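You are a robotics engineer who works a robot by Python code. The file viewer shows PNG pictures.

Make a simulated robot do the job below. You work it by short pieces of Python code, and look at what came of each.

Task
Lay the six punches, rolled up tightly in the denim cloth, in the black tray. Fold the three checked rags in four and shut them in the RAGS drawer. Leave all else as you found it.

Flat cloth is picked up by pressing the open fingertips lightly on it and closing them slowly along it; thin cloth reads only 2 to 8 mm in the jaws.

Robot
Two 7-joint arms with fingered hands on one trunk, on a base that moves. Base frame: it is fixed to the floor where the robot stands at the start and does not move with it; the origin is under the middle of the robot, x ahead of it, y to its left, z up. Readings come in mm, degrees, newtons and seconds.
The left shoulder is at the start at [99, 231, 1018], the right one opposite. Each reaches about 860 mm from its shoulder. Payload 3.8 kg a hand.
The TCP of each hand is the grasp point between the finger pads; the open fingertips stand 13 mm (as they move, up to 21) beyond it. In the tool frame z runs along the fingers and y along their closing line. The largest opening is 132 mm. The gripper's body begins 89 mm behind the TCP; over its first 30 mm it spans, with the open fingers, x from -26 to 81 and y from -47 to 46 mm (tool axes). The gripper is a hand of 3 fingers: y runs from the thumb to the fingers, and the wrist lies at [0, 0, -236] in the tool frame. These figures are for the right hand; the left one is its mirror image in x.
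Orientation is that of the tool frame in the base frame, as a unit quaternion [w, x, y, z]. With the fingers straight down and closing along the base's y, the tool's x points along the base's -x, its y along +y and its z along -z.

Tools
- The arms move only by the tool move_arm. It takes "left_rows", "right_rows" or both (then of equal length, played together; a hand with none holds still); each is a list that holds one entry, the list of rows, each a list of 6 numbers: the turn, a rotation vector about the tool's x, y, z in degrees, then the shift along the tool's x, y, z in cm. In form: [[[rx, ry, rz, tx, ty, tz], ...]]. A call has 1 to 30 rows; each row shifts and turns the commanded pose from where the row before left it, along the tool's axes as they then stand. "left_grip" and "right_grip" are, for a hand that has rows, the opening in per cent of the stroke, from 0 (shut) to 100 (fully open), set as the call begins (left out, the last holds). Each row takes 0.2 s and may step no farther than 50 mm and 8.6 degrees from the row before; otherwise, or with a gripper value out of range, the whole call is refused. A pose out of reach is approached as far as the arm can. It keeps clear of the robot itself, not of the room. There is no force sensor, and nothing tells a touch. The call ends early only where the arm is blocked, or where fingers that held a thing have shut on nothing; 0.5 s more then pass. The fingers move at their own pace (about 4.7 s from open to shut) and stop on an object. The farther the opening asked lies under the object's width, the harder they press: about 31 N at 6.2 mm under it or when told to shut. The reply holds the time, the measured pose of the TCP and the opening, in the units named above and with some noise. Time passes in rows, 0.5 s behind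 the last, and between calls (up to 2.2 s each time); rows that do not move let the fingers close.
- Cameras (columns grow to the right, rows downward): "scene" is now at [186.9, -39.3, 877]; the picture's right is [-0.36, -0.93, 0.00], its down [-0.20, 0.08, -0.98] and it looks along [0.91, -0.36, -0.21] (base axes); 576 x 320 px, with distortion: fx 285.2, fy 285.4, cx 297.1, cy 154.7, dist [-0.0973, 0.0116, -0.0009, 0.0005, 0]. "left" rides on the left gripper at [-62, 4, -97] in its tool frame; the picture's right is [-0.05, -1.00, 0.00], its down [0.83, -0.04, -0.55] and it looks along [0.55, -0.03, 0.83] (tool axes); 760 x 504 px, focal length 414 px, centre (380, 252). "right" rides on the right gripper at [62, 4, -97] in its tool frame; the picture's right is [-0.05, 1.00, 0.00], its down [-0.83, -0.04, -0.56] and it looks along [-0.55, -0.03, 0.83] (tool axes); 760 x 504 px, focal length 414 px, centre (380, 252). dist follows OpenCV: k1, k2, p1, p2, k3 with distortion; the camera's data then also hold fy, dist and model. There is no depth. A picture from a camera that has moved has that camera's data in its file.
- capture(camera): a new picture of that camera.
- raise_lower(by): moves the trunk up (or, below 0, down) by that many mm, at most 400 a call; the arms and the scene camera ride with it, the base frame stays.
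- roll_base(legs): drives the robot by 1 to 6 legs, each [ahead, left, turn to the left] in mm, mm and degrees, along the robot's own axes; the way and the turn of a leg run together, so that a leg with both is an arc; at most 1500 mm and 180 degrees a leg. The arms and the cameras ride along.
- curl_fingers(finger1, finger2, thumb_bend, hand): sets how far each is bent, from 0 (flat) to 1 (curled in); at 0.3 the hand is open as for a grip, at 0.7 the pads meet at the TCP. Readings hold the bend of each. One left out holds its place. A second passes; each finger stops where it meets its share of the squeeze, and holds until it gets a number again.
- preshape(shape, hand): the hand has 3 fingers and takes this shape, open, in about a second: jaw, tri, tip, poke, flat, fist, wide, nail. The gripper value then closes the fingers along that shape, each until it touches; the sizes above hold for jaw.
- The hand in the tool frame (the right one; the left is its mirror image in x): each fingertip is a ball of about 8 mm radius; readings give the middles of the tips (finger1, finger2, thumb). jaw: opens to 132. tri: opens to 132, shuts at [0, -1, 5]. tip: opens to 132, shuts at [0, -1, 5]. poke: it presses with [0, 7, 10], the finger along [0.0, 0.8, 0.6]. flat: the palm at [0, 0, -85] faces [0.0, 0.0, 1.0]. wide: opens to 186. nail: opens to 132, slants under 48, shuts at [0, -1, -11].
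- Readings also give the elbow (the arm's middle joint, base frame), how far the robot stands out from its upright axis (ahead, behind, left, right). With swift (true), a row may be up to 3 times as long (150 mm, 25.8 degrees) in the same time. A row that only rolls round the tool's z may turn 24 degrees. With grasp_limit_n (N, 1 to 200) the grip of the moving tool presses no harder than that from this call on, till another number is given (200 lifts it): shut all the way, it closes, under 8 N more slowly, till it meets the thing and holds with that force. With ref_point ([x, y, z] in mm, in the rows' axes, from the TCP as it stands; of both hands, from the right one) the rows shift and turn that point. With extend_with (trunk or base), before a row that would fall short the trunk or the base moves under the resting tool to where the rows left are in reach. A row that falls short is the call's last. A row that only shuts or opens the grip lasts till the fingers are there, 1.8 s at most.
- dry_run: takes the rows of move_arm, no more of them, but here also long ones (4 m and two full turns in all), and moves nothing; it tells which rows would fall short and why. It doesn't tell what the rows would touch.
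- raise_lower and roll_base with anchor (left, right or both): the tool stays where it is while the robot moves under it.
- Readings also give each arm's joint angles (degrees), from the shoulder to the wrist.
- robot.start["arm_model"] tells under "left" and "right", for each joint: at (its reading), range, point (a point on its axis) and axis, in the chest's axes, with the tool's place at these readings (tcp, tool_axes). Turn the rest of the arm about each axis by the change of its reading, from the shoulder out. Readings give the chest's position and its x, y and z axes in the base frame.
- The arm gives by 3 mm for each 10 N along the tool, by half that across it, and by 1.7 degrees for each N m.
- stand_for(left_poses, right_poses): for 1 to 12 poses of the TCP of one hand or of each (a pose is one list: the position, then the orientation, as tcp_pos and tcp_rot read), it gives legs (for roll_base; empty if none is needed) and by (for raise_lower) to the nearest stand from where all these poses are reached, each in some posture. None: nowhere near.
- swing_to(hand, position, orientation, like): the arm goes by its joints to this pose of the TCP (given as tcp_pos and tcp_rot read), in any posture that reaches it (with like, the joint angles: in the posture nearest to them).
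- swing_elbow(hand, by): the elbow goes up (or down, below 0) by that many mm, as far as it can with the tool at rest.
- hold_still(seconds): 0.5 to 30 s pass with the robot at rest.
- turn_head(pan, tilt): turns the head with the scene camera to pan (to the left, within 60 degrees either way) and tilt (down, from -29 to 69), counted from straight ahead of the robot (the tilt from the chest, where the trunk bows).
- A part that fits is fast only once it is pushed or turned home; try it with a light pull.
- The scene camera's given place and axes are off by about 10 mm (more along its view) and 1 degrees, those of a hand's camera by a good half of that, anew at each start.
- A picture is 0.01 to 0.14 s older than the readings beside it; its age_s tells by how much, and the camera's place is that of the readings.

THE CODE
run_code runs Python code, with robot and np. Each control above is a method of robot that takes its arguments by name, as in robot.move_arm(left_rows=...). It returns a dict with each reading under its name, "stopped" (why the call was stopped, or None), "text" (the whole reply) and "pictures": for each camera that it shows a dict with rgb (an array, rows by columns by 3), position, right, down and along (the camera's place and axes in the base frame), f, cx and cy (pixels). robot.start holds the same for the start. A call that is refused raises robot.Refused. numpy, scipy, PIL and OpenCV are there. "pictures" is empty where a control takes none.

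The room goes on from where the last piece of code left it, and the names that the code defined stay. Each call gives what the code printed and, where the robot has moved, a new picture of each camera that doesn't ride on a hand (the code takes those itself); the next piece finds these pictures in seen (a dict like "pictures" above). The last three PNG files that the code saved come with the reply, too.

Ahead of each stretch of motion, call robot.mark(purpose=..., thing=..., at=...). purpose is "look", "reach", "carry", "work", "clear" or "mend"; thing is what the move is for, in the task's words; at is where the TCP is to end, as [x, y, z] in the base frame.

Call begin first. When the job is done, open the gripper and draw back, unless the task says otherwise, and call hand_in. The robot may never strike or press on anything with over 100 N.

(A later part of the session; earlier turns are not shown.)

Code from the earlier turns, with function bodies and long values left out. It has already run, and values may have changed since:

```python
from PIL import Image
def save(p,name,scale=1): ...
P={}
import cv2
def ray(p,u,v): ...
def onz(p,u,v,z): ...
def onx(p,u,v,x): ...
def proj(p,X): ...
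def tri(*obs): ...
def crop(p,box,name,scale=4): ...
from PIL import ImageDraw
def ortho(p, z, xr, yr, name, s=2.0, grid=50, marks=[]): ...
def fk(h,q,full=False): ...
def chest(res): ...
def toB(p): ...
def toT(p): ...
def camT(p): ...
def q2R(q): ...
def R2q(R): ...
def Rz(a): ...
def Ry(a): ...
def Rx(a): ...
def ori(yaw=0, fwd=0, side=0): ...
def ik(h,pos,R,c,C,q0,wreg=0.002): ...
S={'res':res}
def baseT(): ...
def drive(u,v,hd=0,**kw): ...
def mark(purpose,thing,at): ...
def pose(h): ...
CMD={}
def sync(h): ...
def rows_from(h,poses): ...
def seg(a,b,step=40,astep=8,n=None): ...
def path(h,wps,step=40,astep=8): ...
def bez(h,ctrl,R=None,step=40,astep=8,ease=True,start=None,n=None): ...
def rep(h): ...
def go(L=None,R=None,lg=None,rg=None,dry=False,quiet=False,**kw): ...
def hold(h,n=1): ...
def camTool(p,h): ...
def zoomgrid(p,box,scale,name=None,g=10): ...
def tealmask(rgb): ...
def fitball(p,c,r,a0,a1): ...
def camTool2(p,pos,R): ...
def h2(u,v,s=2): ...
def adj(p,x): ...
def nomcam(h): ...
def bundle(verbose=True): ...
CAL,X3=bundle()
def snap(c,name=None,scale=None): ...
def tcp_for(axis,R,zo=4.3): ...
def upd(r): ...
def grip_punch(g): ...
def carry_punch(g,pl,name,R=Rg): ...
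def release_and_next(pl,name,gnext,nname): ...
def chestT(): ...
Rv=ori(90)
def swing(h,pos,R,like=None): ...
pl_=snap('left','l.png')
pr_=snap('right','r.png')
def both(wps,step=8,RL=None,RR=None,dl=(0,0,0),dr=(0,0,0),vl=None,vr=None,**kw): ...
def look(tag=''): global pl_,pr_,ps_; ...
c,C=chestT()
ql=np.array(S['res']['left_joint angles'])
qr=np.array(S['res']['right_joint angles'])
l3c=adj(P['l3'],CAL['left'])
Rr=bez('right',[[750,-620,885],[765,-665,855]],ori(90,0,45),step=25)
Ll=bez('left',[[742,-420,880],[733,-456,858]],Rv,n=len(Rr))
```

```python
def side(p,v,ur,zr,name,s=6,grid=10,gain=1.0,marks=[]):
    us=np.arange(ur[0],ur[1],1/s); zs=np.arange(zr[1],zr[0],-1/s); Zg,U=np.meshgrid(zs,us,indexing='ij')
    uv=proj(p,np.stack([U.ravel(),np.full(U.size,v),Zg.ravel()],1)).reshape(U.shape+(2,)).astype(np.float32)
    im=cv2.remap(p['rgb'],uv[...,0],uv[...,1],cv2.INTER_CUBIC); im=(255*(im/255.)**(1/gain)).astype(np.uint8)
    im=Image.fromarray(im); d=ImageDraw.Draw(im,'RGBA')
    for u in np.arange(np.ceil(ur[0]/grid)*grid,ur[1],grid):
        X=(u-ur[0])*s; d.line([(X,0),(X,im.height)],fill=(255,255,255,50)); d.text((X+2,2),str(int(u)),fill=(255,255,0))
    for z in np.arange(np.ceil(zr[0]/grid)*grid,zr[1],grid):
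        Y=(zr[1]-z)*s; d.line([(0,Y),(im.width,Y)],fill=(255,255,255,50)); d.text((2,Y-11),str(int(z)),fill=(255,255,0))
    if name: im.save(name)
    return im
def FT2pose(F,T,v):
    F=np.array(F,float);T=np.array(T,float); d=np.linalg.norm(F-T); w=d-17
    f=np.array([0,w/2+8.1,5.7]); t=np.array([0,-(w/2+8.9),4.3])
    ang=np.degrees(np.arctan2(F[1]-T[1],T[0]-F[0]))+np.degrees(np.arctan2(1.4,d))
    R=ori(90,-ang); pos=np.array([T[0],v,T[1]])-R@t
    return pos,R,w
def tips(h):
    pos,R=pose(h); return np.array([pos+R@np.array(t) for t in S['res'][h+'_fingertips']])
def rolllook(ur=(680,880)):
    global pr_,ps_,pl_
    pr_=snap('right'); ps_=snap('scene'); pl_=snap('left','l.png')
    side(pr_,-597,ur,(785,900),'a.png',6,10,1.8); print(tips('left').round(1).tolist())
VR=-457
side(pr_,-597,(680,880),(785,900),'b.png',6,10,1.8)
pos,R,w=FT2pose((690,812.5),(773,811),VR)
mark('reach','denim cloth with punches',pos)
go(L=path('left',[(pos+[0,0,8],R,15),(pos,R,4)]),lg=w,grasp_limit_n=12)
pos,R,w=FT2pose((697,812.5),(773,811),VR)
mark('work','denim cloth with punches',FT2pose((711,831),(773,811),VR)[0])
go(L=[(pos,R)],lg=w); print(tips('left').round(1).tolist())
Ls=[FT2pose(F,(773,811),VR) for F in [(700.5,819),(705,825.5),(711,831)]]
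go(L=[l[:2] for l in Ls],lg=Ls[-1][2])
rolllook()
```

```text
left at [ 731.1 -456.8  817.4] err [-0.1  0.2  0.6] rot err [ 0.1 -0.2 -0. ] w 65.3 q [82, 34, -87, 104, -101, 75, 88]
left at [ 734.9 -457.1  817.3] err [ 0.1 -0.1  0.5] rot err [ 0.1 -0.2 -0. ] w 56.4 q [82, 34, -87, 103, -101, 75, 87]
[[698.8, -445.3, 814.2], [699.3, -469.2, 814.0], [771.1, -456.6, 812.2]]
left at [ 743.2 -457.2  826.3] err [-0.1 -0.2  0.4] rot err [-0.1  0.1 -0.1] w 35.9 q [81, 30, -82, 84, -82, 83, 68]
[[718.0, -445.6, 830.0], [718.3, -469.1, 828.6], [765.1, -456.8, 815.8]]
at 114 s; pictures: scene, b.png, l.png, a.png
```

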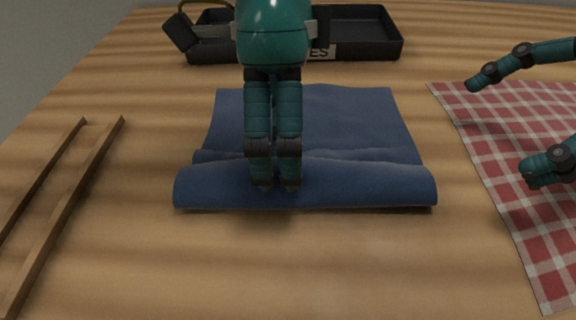

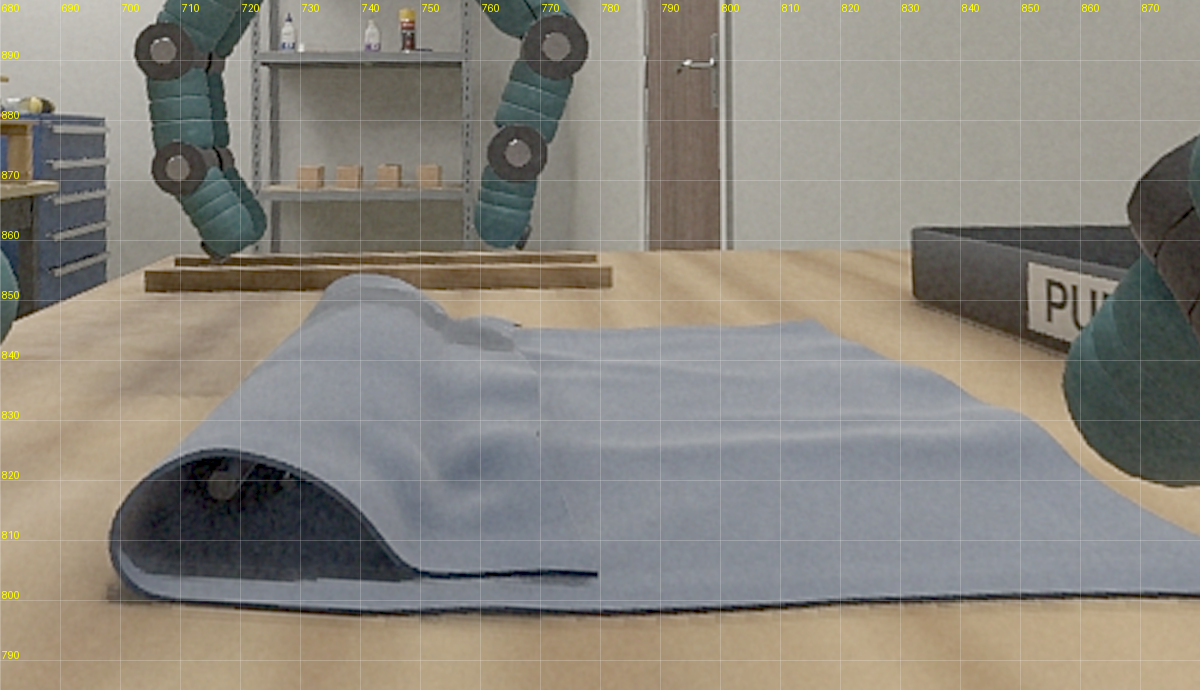

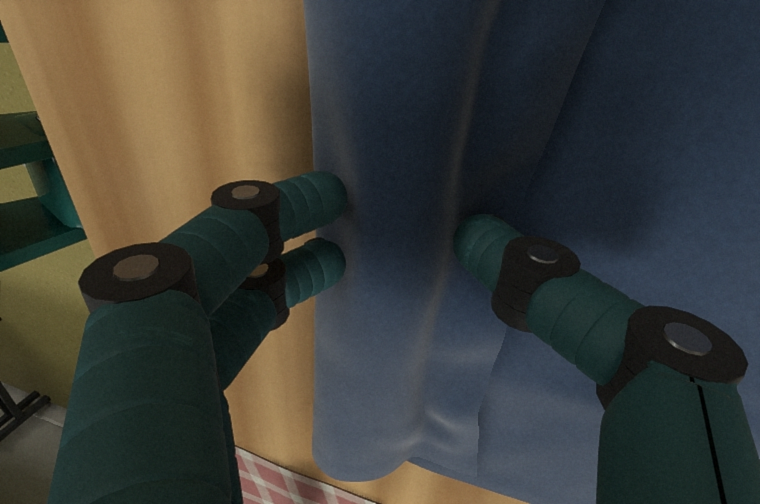

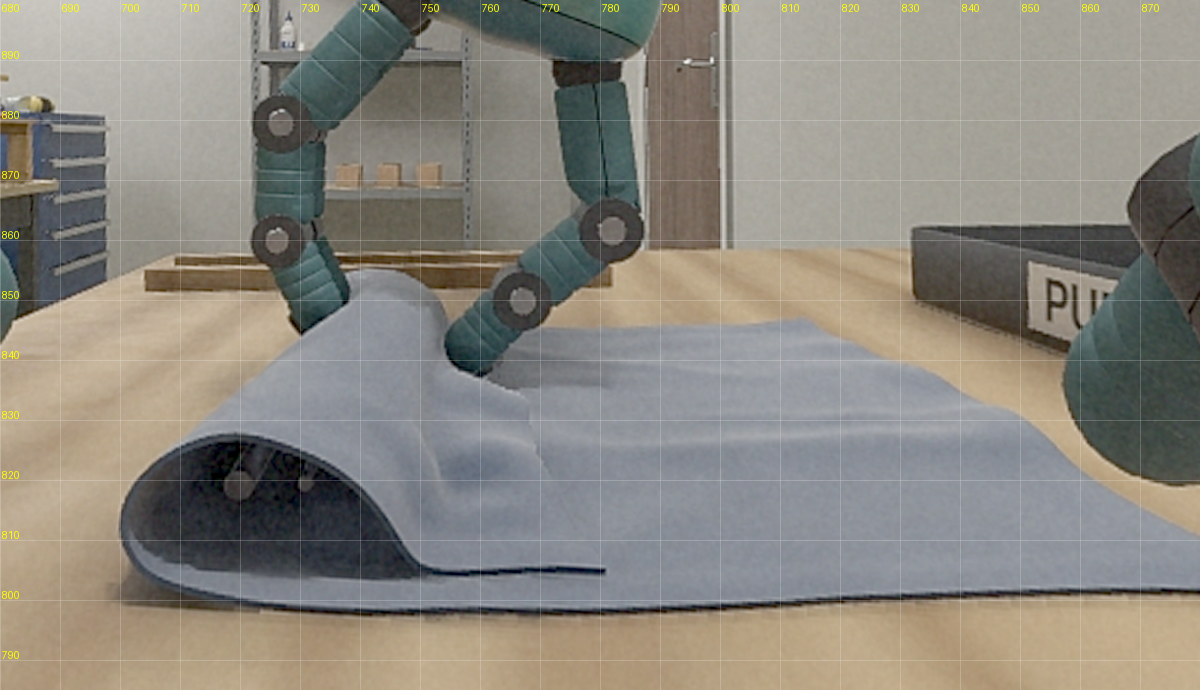

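```python
Ls=[FT2pose(F,T,VR) for F,T in [((720,832),(767,813)),((723,835),(767,811.5)),((727,838),(768,811.5))]]
mark('work','denim cloth with punches',Ls[-1][0])
go(L=[l[:2] for l in Ls])
rolllook()
```

```text
left at [ 748.5 -457.8  831.1] err [-1.5 -0.8  2. ] rot err [-0.1  0.4 -0.1] w 42.1 q [80, 22, -80, 62, -70, 95, 54]
[[720.7, -445.4, 843.8], [720.1, -469.7, 843.0], [769.9, -458.1, 812.0]]
at 115 s; pictures: scene, l.png, a.png
```

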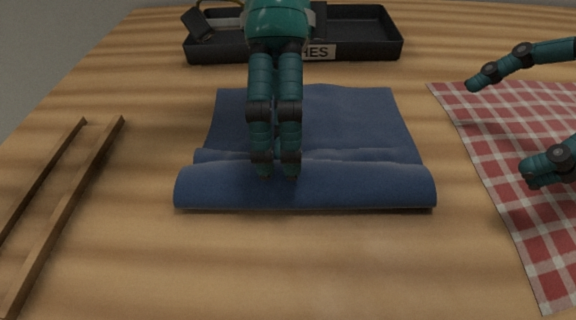

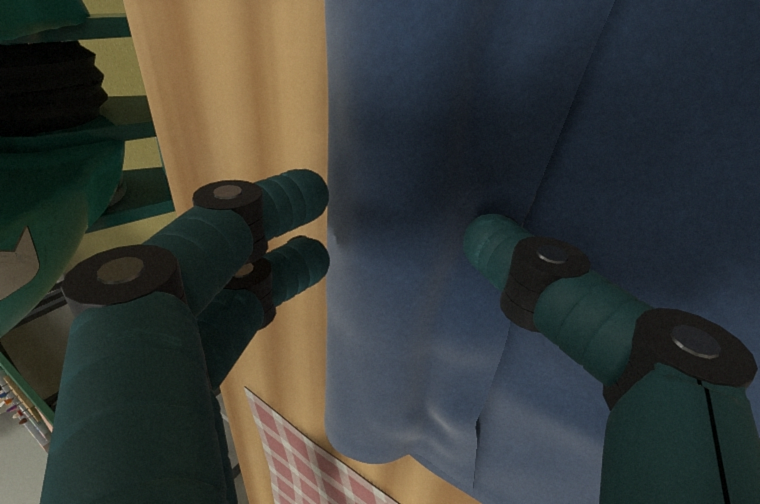

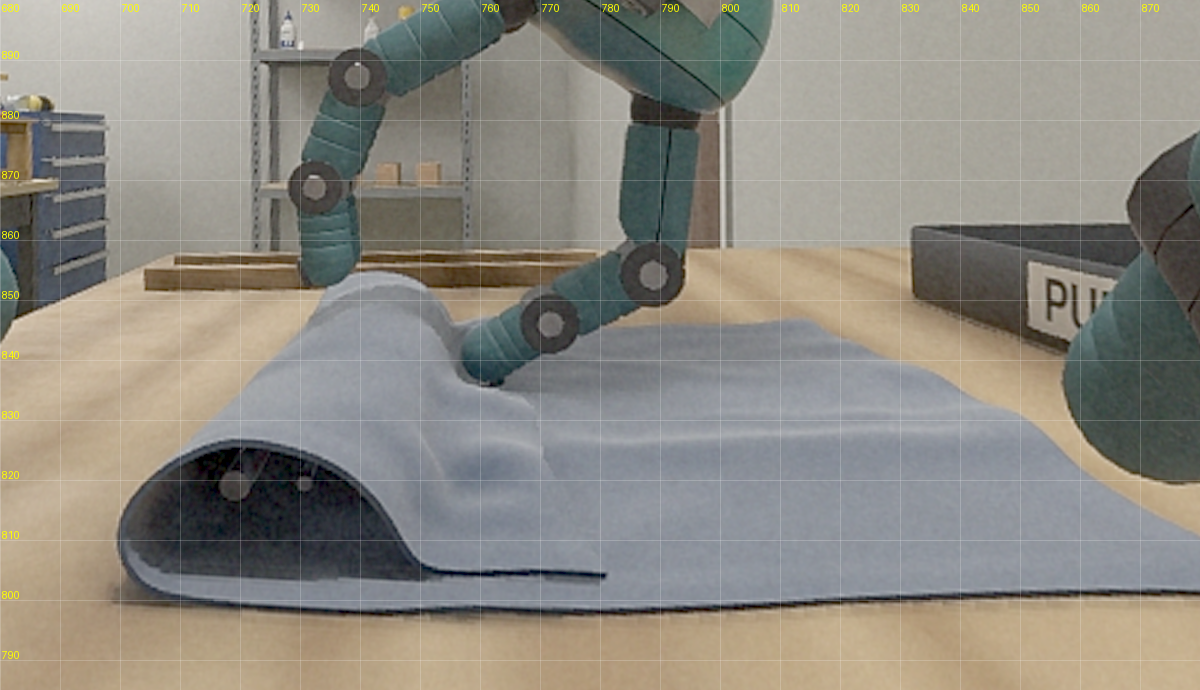

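```python
pos,R,w=FT2pose((691,808.5),(767,811),VR)
mark('mend','denim cloth with punches',pos)
p1,R1,_=FT2pose((700,838),(770,815),VR)
p2,R2,_=FT2pose((691,820),(768,813),VR)
go(L=path('left',[(CMD['left'][0]+[-1,0,3],None),(p1,R1,6),(p2,R2,6),(pos,R,4)],astep=6),lg=w,grasp_limit_n=12)
print(tips('left').round(1).tolist(),S['res']['left_bend'],S['res']['left_fingertips'])
def curl(h,**kw):
    r=upd(robot.curl_fingers(hand=h,**kw)); print('bend',r[h+'_bend'],r[h+'_fingertips'],'w',r[h+'_width']); return r
b0=S['res']['left_bend']
b=0.3+(74-(S['res']['left_fingertips'][0][1]-14))/165
curl('left',finger1=b,finger2=b)
rolllook()
```

```text
left at [ 729.1 -457.1  816. ] err [ 0.5 -0.1  1.3] rot err [-0.  -0.1 -0. ] w 58.0 q [84, 34, -89, 106, -104, 73, 92]
[[692.0, -444.6, 810.0], [692.4, -469.5, 810.4], [766.4, -456.9, 813.4]] [0.52, 0.52, 0.53] [[-12.4, 37.2, 5.4], [12.5, 36.7, 5.0], [-0.2, -37.3, 3.2]]
bend [0.57, 0.56, 0.53] [[-11.9, 29.8, 5.9], [11.7, 30.1, 5.0], [0.2, -37.2, 4.6]] w 52.5
[[697.7, -445.0, 809.8], [697.4, -468.6, 810.7], [764.7, -457.1, 812.0]]
at 118 s; pictures: scene, l.png, a.png
```

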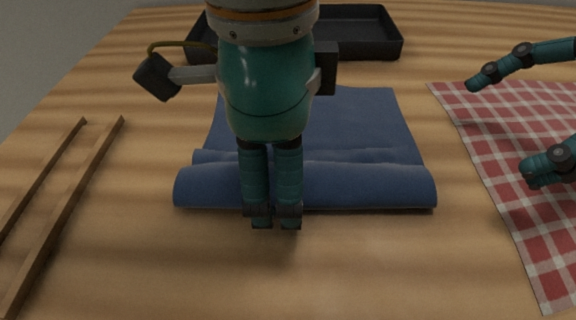

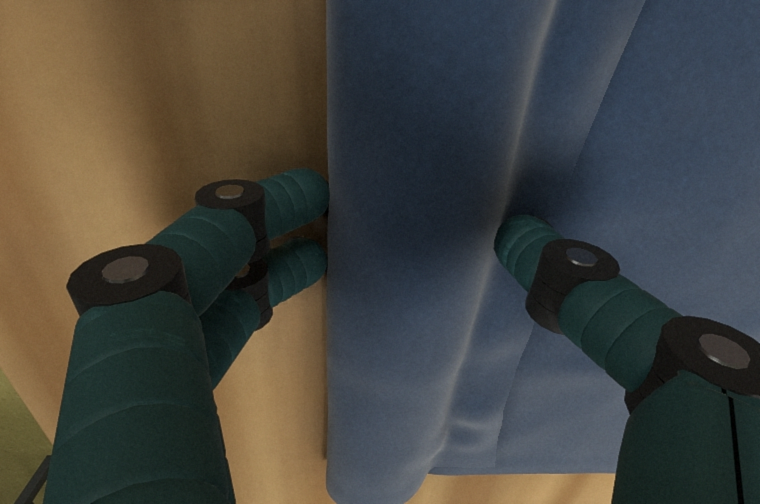

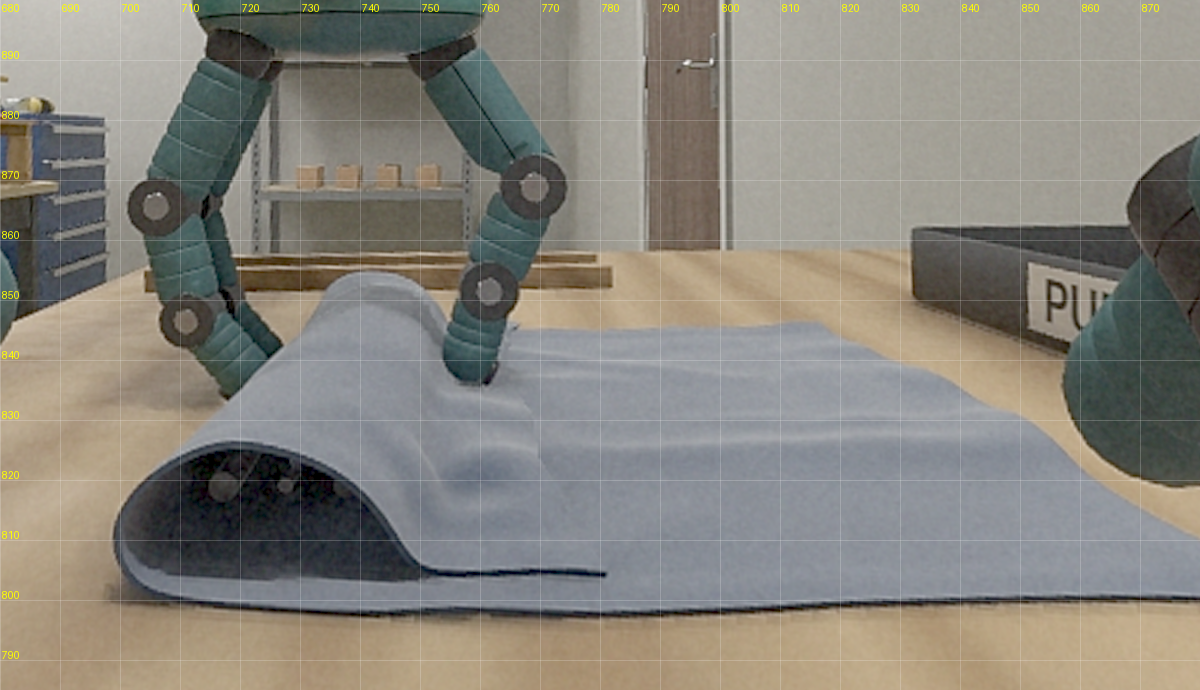

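```python
curl('left',finger1=0.68,finger2=0.68)
def pivot(h,c,deg,n,shift=(0,0,0)):
    p,R=CMD[h]; c=np.array(c,float); out=[]
    for k in range(1,n+1):
        Q=Ry(deg*k/n); out.append((c+Q@(p-c)+np.array(shift)*k/n,Q@R))
    return out
Tb=np.array([766.5,VR,811])
Ls=pivot('left',Tb,14,5)
mark('work','denim cloth with punches',Ls[-1][0])
go(L=Ls); print(S['res']['left_bend'])
rolllook()
```

```text
bend [0.57, 0.57, 0.53] [[-12.1, 27.8, 7.7], [11.3, 29.0, 7.9], [0.2, -37.2, 4.6]] w 51.5
left at [ 730.9 -457.2  824.5] err [ 0.3 -0.2  0.7] rot err [ 0.2 -0.1 -0.2] w 47.3 q [83, 32, -85, 94, -87, 78, 76]
[0.58, 0.58, 0.54]
[[703.7, -444.6, 823.5], [703.8, -469.9, 822.4], [763.4, -457.2, 812.4]]
at 121 s; pictures: scene, l.png, a.png
```

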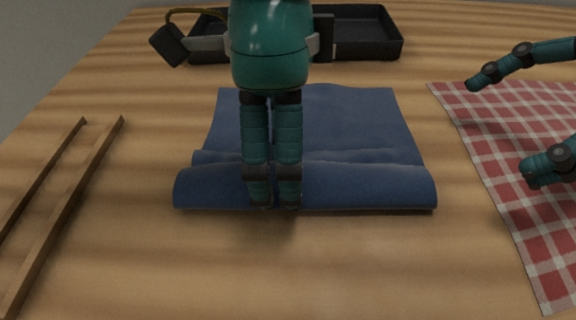

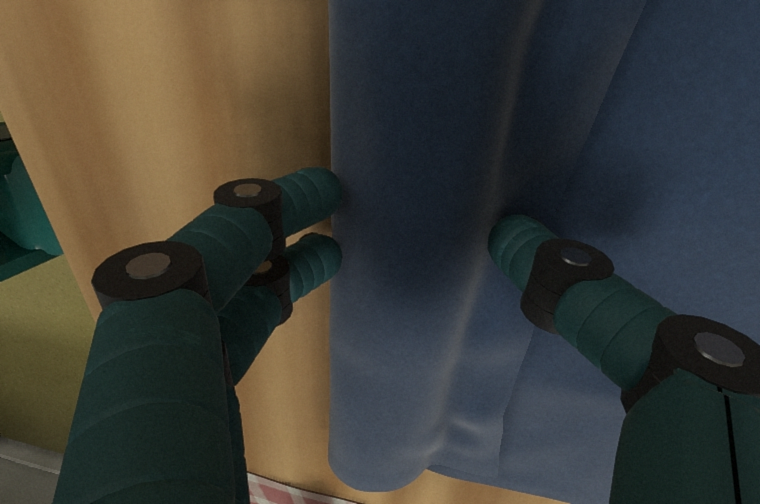

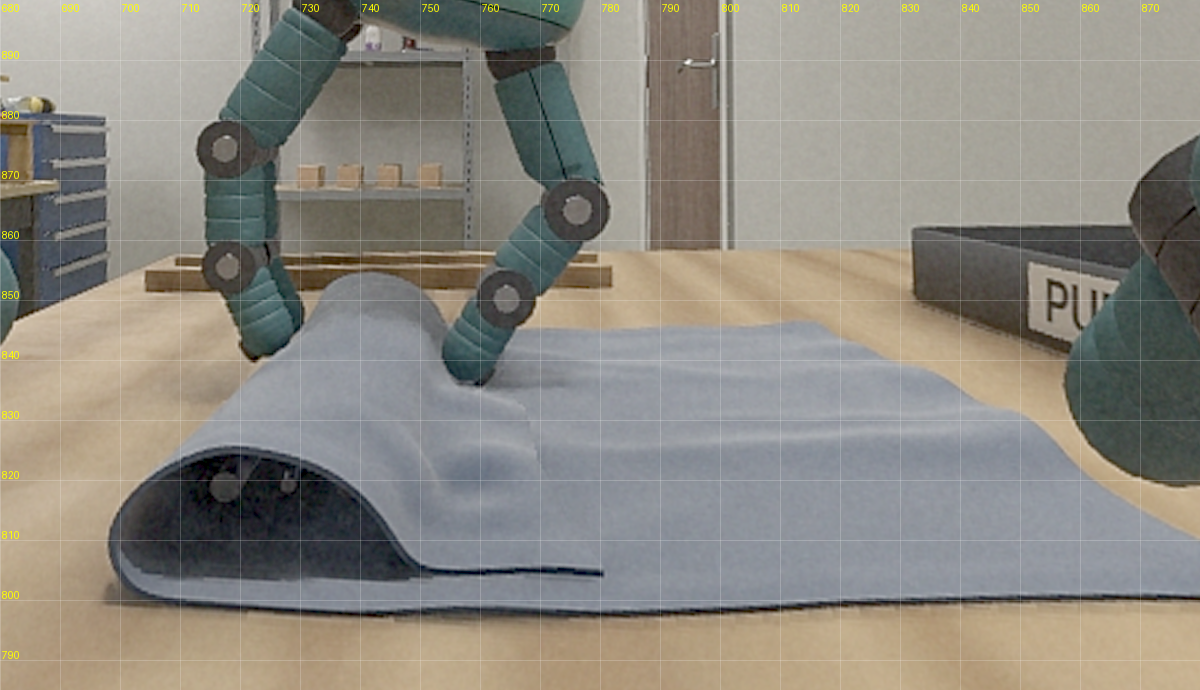

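```python
mark('clear','denim cloth',[735,-457,860])
p0,Rl0=CMD['left']
go(L=[(p0+[0,0,1],Rl0),(p0+[0,0,5],Rl0),(p0+[0,0,16],Rl0),(p0+[3,0,32],Rl0)],lg=62,quiet=True)
Rt=ori(90,-2)
mark('reach','denim cloth',[884,-400,840])
Rr=bez('right',[[800,-620,890],[879,-552,880],[879,-552,840]],Rt,step=30)
Ll=bez('left',[[790,-440,880],[884,-400,880],[884,-400,840]],Rt,n=len(Rr))
go(L=Ll,R=Rr,lg=26,rg=26)
look()
```

```text
left at [ 883.6 -400.5  840.4] err [-0.4 -0.5  0.4] rot err [-0.   0.  -0.1] w 26.0 q [85, 33, -84, 72, -90, 76, 55]
right at [ 879.2 -552.6  840.7] err [ 0.2 -0.6  0.7] rot err [0.1 0.  0.1] w 23.1 q [87, 32, -86, 72, -89, 75, 56]
at 124 s; pictures: scene, l.png, r.png, s.png
```

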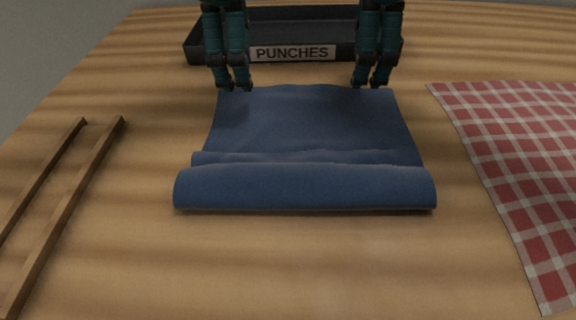

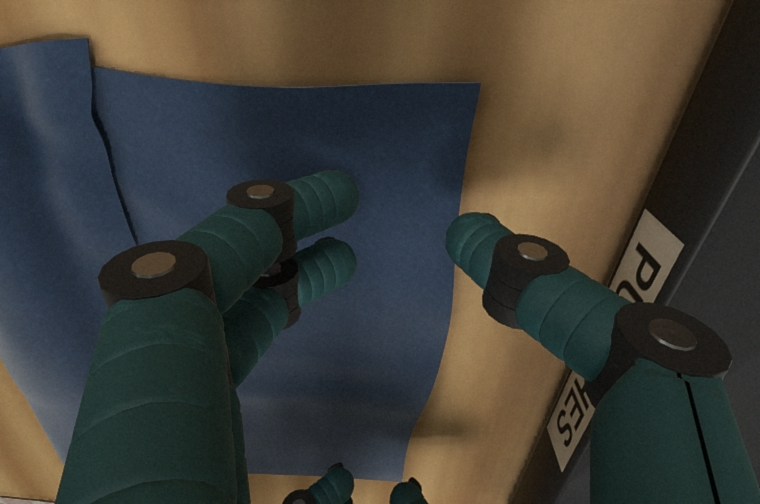

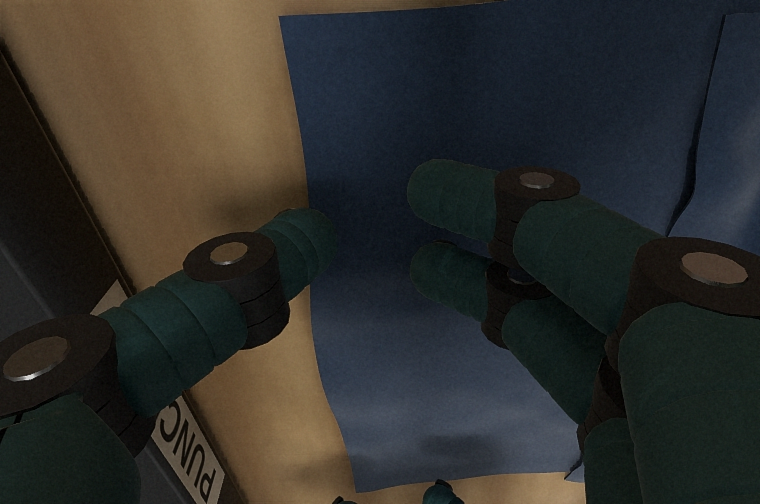

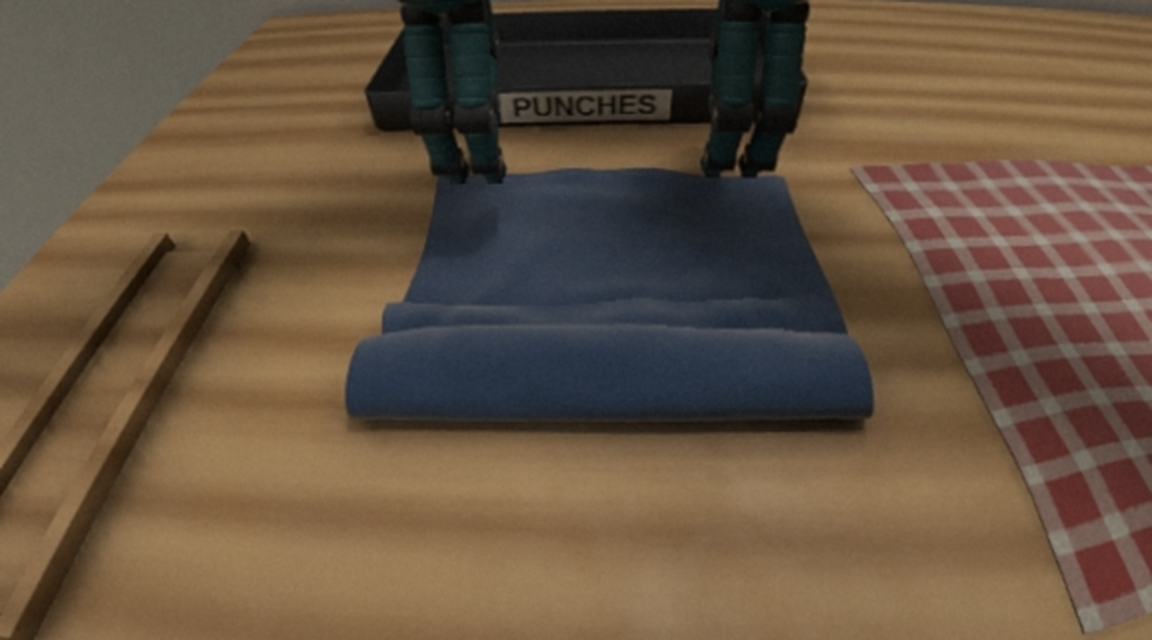

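```python
eL=[onz(pl_,u,v,801.5) for u,v in [(481,84),(470,140),(462,195),(453,300)]];eR=[onz(pr_,u,v,801) for u,v in [(279,16),(295,120),(305,190),(311,300)]]
print(eL,eR)
uL=np.interp(400,[-e[1] for e in eL],[e[0] for e in eL]); uR=np.interp(552,[-e[1] for e in eR][::-1],[e[0] for e in eR][::-1]); print(uL,uR)
aL=np.array([uL-5-22,-400,813]); aR=np.array([uR-5-22,-552,812.5])
mark('reach','denim cloth',aL)
go(L=path('left',[(aL+[0,0,8],None,10),(aL,None,4)]),R=path('right',[(aR+[0,0,8],None,10),(aR,None,4)]))
print(tips('left'),tips('right'))
```

```text
[array([ 905.4, -362.9,  801.5]), array([ 905. , -381.1,  801.5]), array([ 905.7, -401.9,  801.5]), array([ 909.9, -452.2,  801.5])] [array([ 900.1, -602.2,  801. ]), array([ 900.3, -575. ,  801. ]), array([ 900.7, -552. ,  801. ]), array([ 905.5, -505.1,  801. ])]
905.600795848276 900.7459792452161
left at [ 879.1 -400.2  815.8] err [ 0.5 -0.2  2.8] rot err [-0.1 -0.4  0.1] w 26.5 q [83, 32, -84, 71, -92, 74, 55]
right at [ 874.2 -551.8  816.6] err [0.5 0.2 4.1] rot err [ 0.3 -0.4  0.1] w 26.5 q [84, 31, -87, 71, -90, 73, 57]
[[ 858.1 -388.4  811.2]
 [ 857.7 -411.8  811.3]
 [ 898.8 -399.8  811.8]] [[ 852.6 -563.8  812.1]
 [ 852.9 -540.5  812.1]
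 [ 895.7 -551.9  813.1]]
at 125 s; pictures: scene
```

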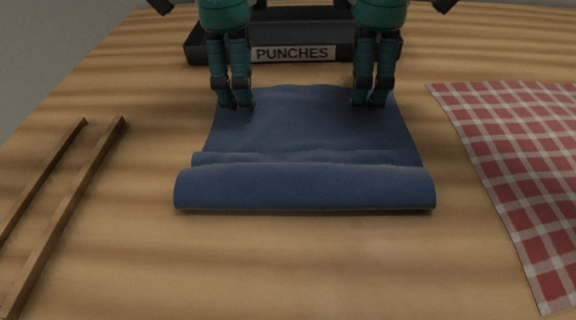

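```python
mark('work','denim cloth',aL+[-10,0,1])
Ll=seg(CMD['left'],(aL+[-10,0,0.5],Rt),n=4);Ll+=[Ll[-1]]*2
Rr=seg(CMD['right'],(aR+[-10,0,1.5],Rt),n=4);Rr+=[Rr[-1]]*2
go(L=Ll,R=Rr,lg=0,rg=0,grasp_limit_n=25)
look()
```

```text
left at [ 867.8 -401.5  816.3] err [-0.8 -1.5  2.8] rot err [-0.3 -0.2 -0. ] w 0.0 q [83, 34, -85, 74, -92, 74, 58]
right at [ 863.8 -551.3  817.4] err [0.1 0.7 3.4] rot err [-0.  -0.3  0.1] w 0.0 q [85, 32, -87, 74, -91, 73, 59]
at 127 s; pictures: scene, l.png, r.png, s.png
```

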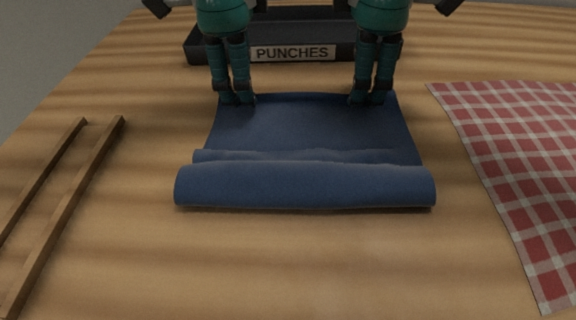

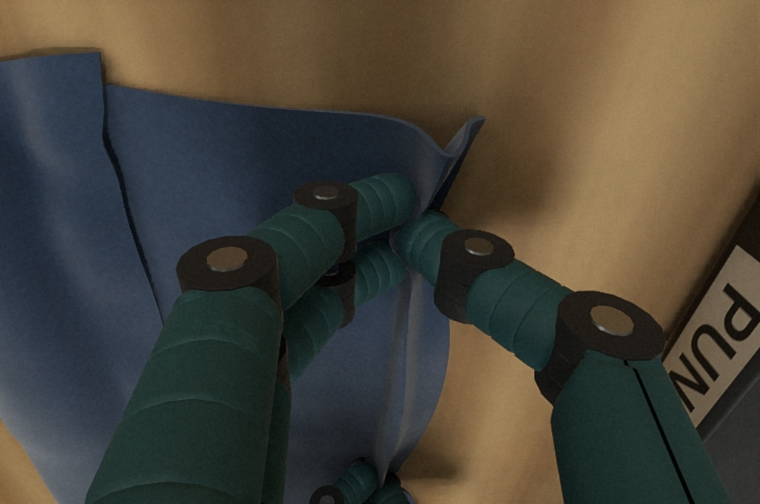

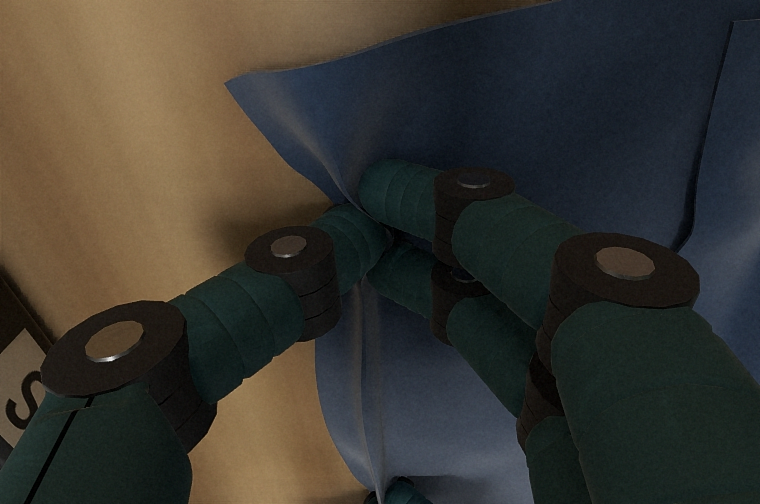

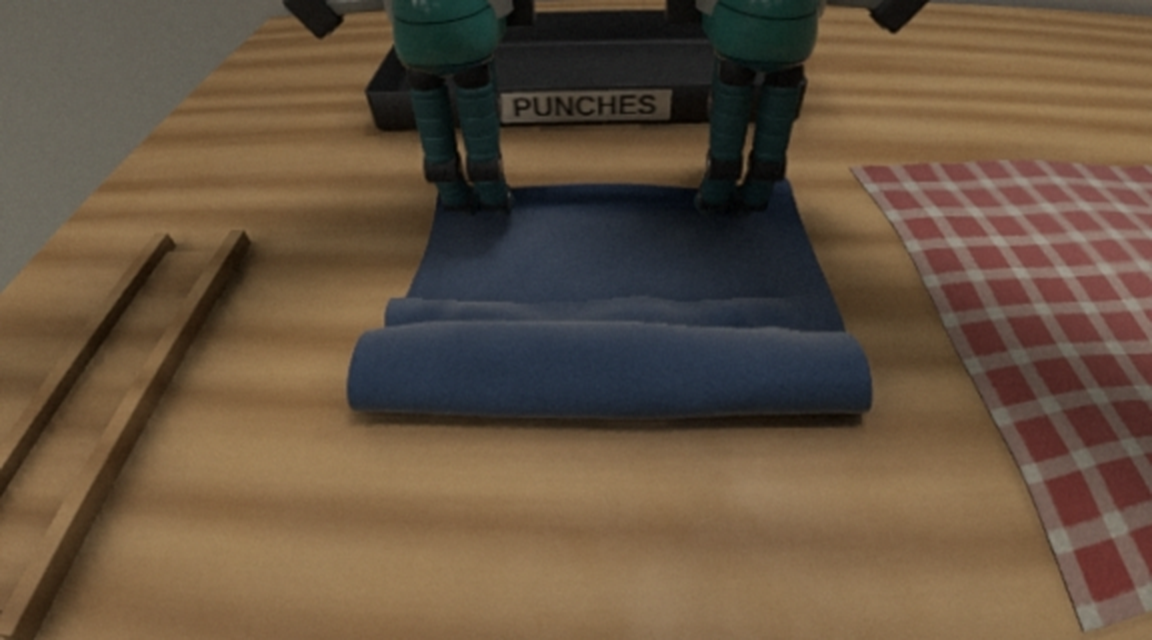

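```python
mark('work','denim cloth',[750,-400,928])
both([(866,824),(856,850),(836,879),(808,902),(778,917),(752,928)],step=14,dr=(-4,0,0),vl=-400,vr=-552)
look()
```

```text
left at [ 751.4 -401.7  928.2] err [-0.6 -1.7  0.2] rot err [-0.2 -0.1 -0.1] w 0.0 q [91, 48, -81, 111, -88, 81, 81]
right at [ 747.4 -551.   927.6] err [-0.6  1.  -0.4] rot err [ 0.1 -0.1  0.1] w 0.0 q [93, 46, -82, 111, -88, 80, 83]
at 131 s; pictures: scene, l.png, r.png, s.png
```

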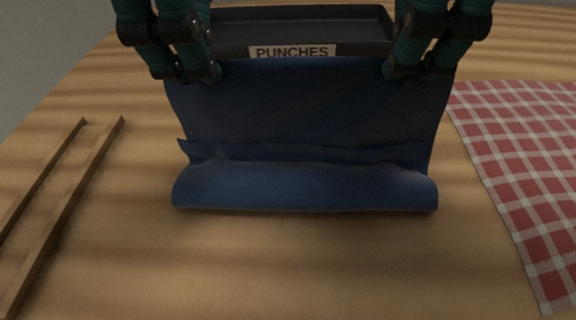

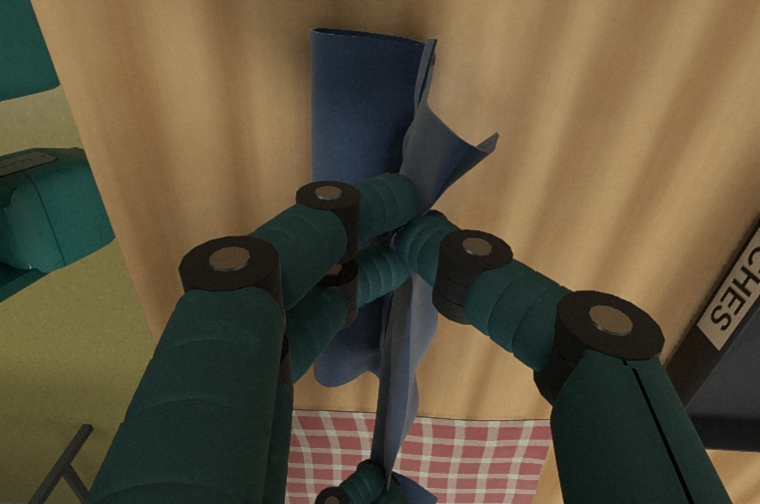

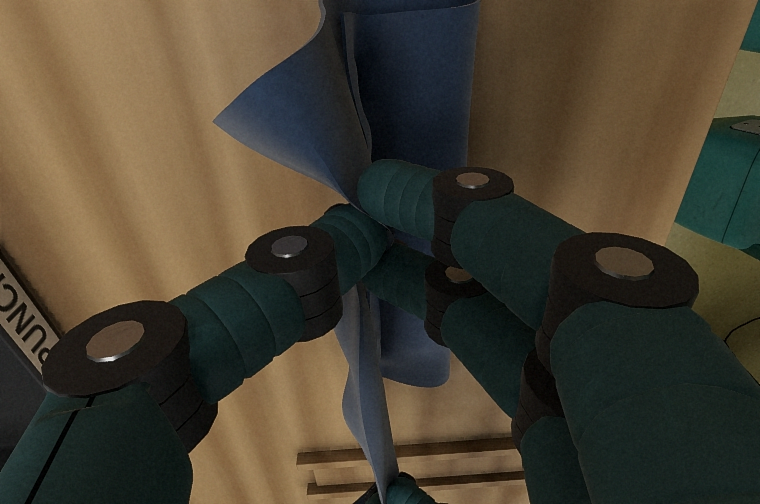

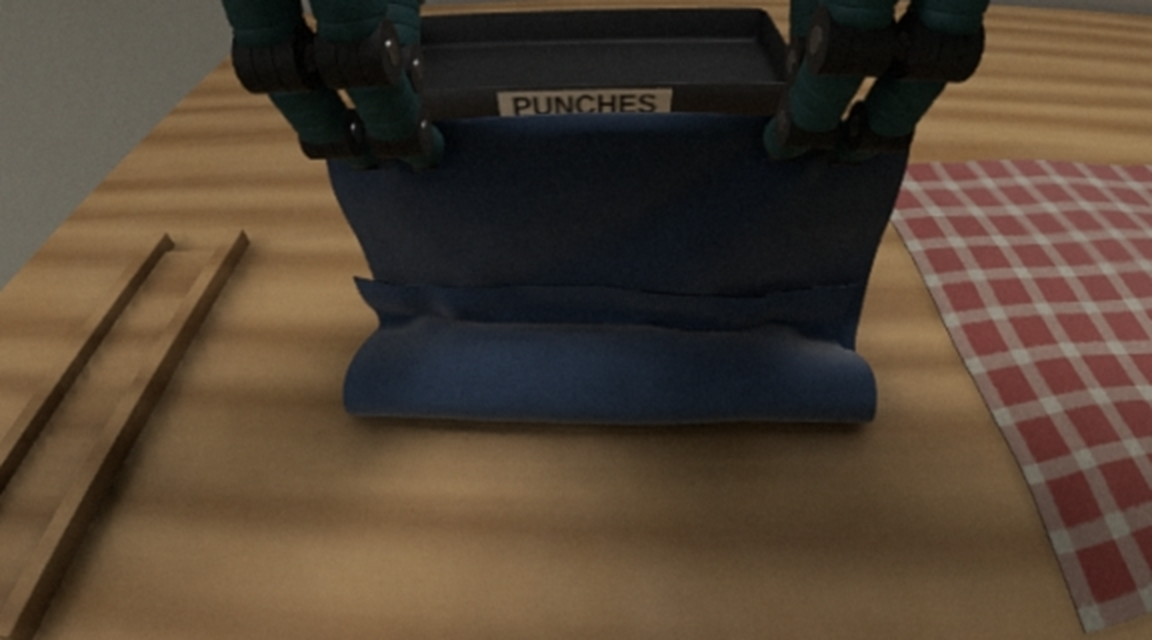

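```python
mark('work','denim cloth',[652,-400,832])
both([(722,925),(693,911),(670,888),(657,860),(652,840),(653,830)],step=11,dr=(-4,0,0),vl=-400,vr=-552)
look()
```

```text
left at [ 652.2 -400.6  829.8] err [-0.8 -0.6 -0.2] rot err [-0.  -0.1 -0. ] w 0.0 q [81, 45, -90, 126, -107, 75, 100]
right at [ 649.1 -550.9  830.2] err [0.1 1.1 0.2] rot err [ 0.2 -0.3  0.3] w 0.0 q [84, 42, -92, 125, -106, 73, 102]
at 134 s; pictures: scene, l.png, r.png, s.png
```

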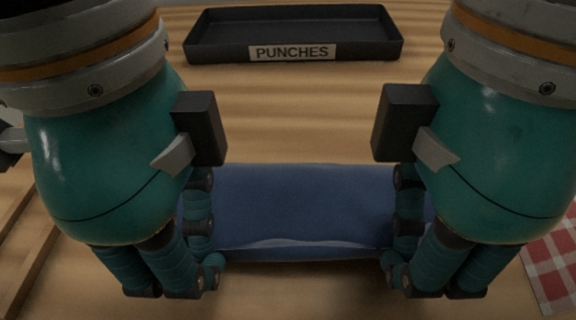

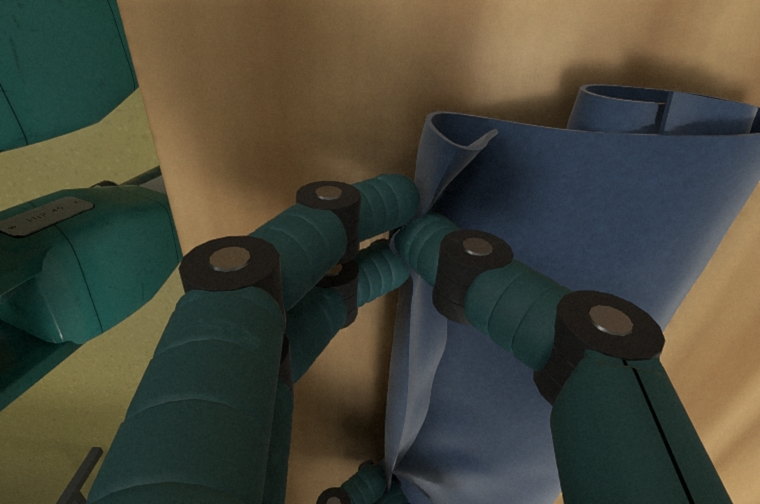

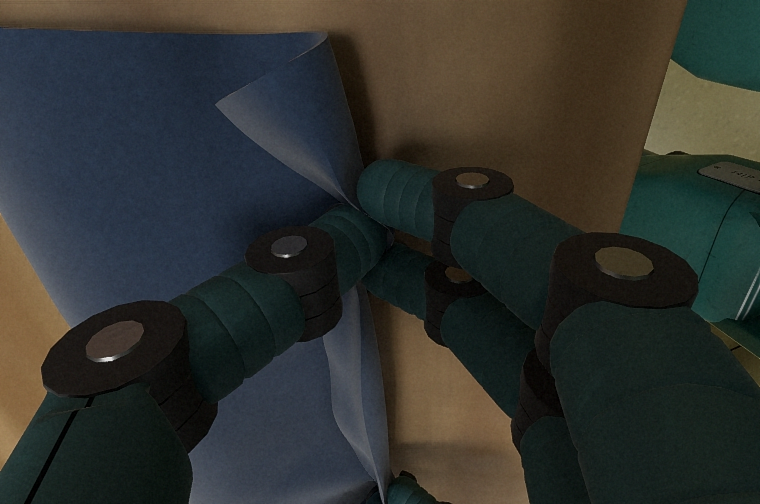

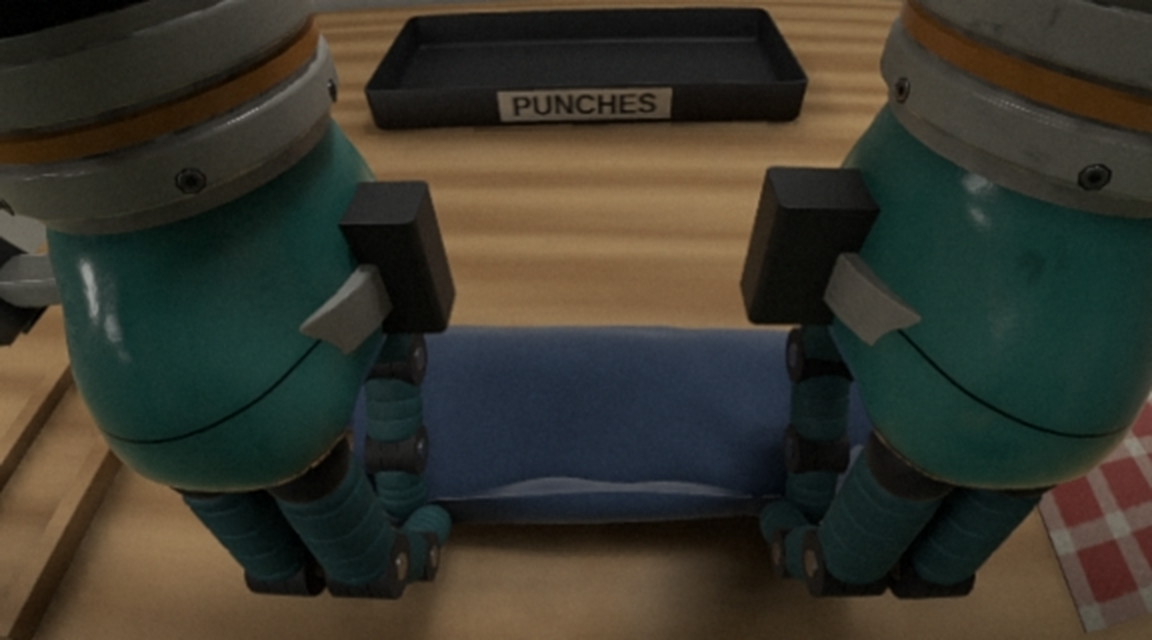

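```python
mark('clear','denim cloth',[640,-400,870])
offs=[(-2,0,-2),(-5,0,-4),(-9,0,-3),(-14,0,3),(-17,0,13),(-15,0,25),(-8,0,38)]
pL=CMD['left'][0];pR=CMD['right'][0]
go(L=[(pL+o,Rt) for o in offs],R=[(pR+o,Rt) for o in offs],lg=64,rg=110,quiet=True)
mark('reach','roll of punches',[725,-462,868])
Rr=bez('right',[[660,-620,890],[725,-665,850]],ori(90,0,50),step=25)
Ll=bez('left',[[670,-420,885],[725,-462,868]],Rv,n=len(Rr))
go(L=Ll,R=Rr)
rolllook((610,810)); save(pr_,'r.png')
```

```text
left at [ 724.7 -462.3  867.6] err [-0.3 -0.3 -0.4] rot err [ 0.2  0.1 -0.2] w 64.2 q [88, 36, -85, 109, -98, 78, 92]
right at [ 724.4 -665.6  850. ] err [-0.6 -0.6  0. ] rot err [ 0.1 -0.2  0.1] w 110.5 q [49, 79, -71, 110, -47, 38, 6]
[[684.4, -450.1, 862.9], [684.7, -473.5, 862.5], [765.6, -462.4, 864.3]]
at 139 s; pictures: scene, l.png, a.png, r.png
```

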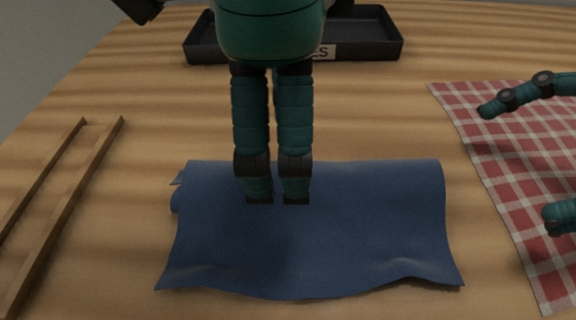

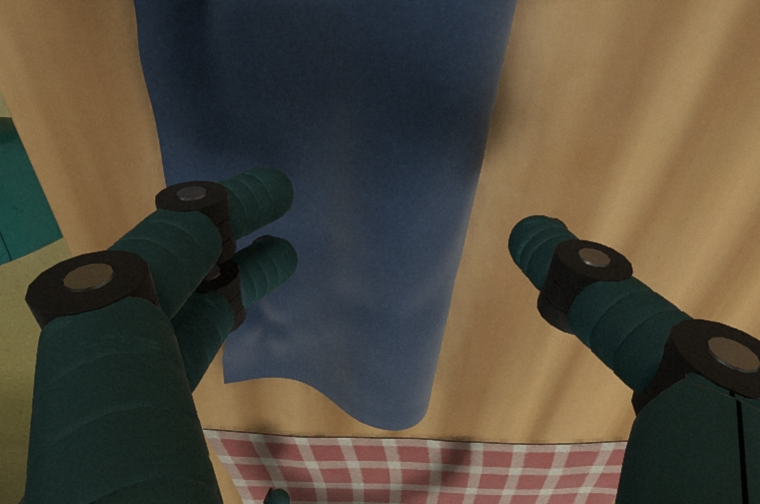

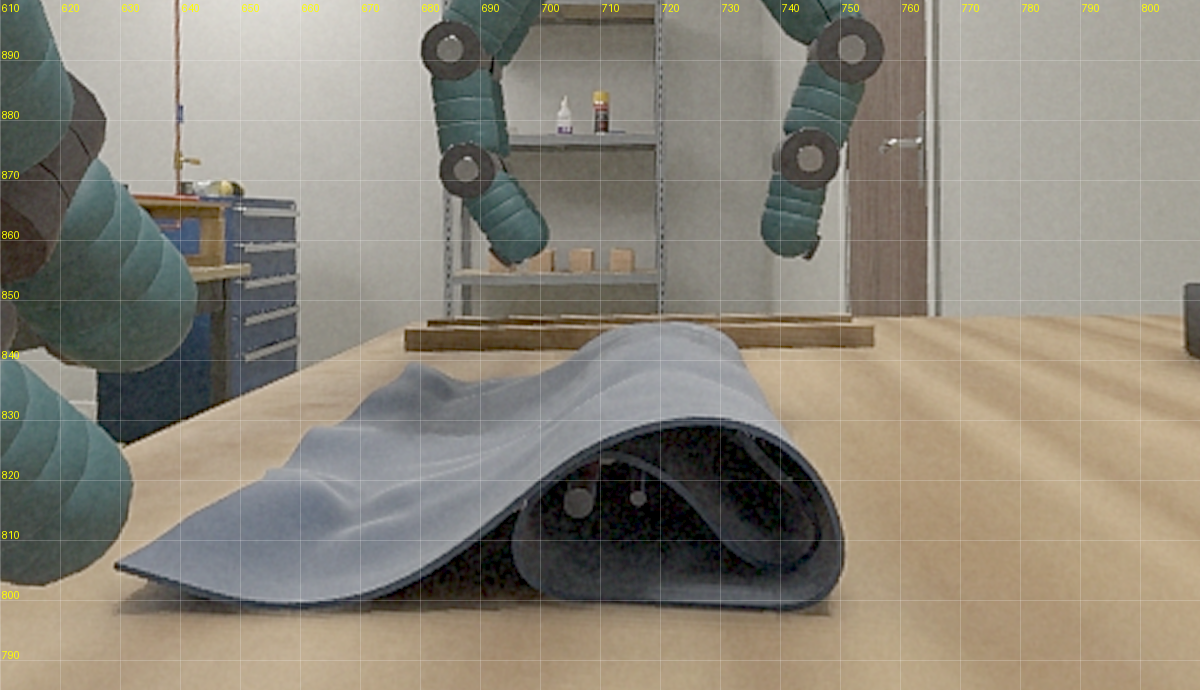

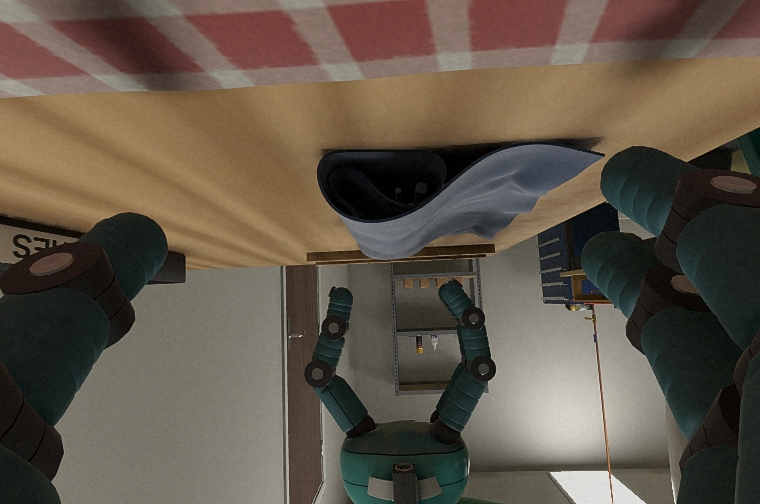

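```python
VR=-463
pos,R,w=FT2pose((684,811),(767,817),VR)
mark('reach','roll of punches',pos)
go(L=path('left',[(pos+[0,0,14],R,14),(pos,R,5)]),lg=w)
print(tips('left').round(1).tolist())
mark('work','roll of punches',pos+[2,0,0])
go(L=[(pos+[1,0,0],R),(pos+[2,0,0],R)]+[(pos+[2,0,0],R)]*6,lg=28,grasp_limit_n=24)
rolllook((610,810)); print(S['res']['left_bend'])
```

```text
left at [ 723.9 -463.1  818.3] err [-0.9 -0.1 -0.7] rot err [-0.2 -0.  -0.1] w 65.5 q [84, 33, -89, 108, -108, 74, 95]
[[683.6, -450.5, 811.1], [682.8, -474.1, 811.4], [766.2, -462.3, 816.6]]
left at [ 725.7 -463.9  823.9] err [-1.1 -0.9  4.9] rot err [-0.4 -0.3  0. ] w 33.0 q [84, 34, -89, 108, -107, 75, 95]
[[703.1, -452.1, 819.6], [704.1, -476.3, 819.2], [747.8, -463.6, 821.8]]
[0.62, 0.62, 0.6]
at 142 s; pictures: scene, l.png, a.png
```

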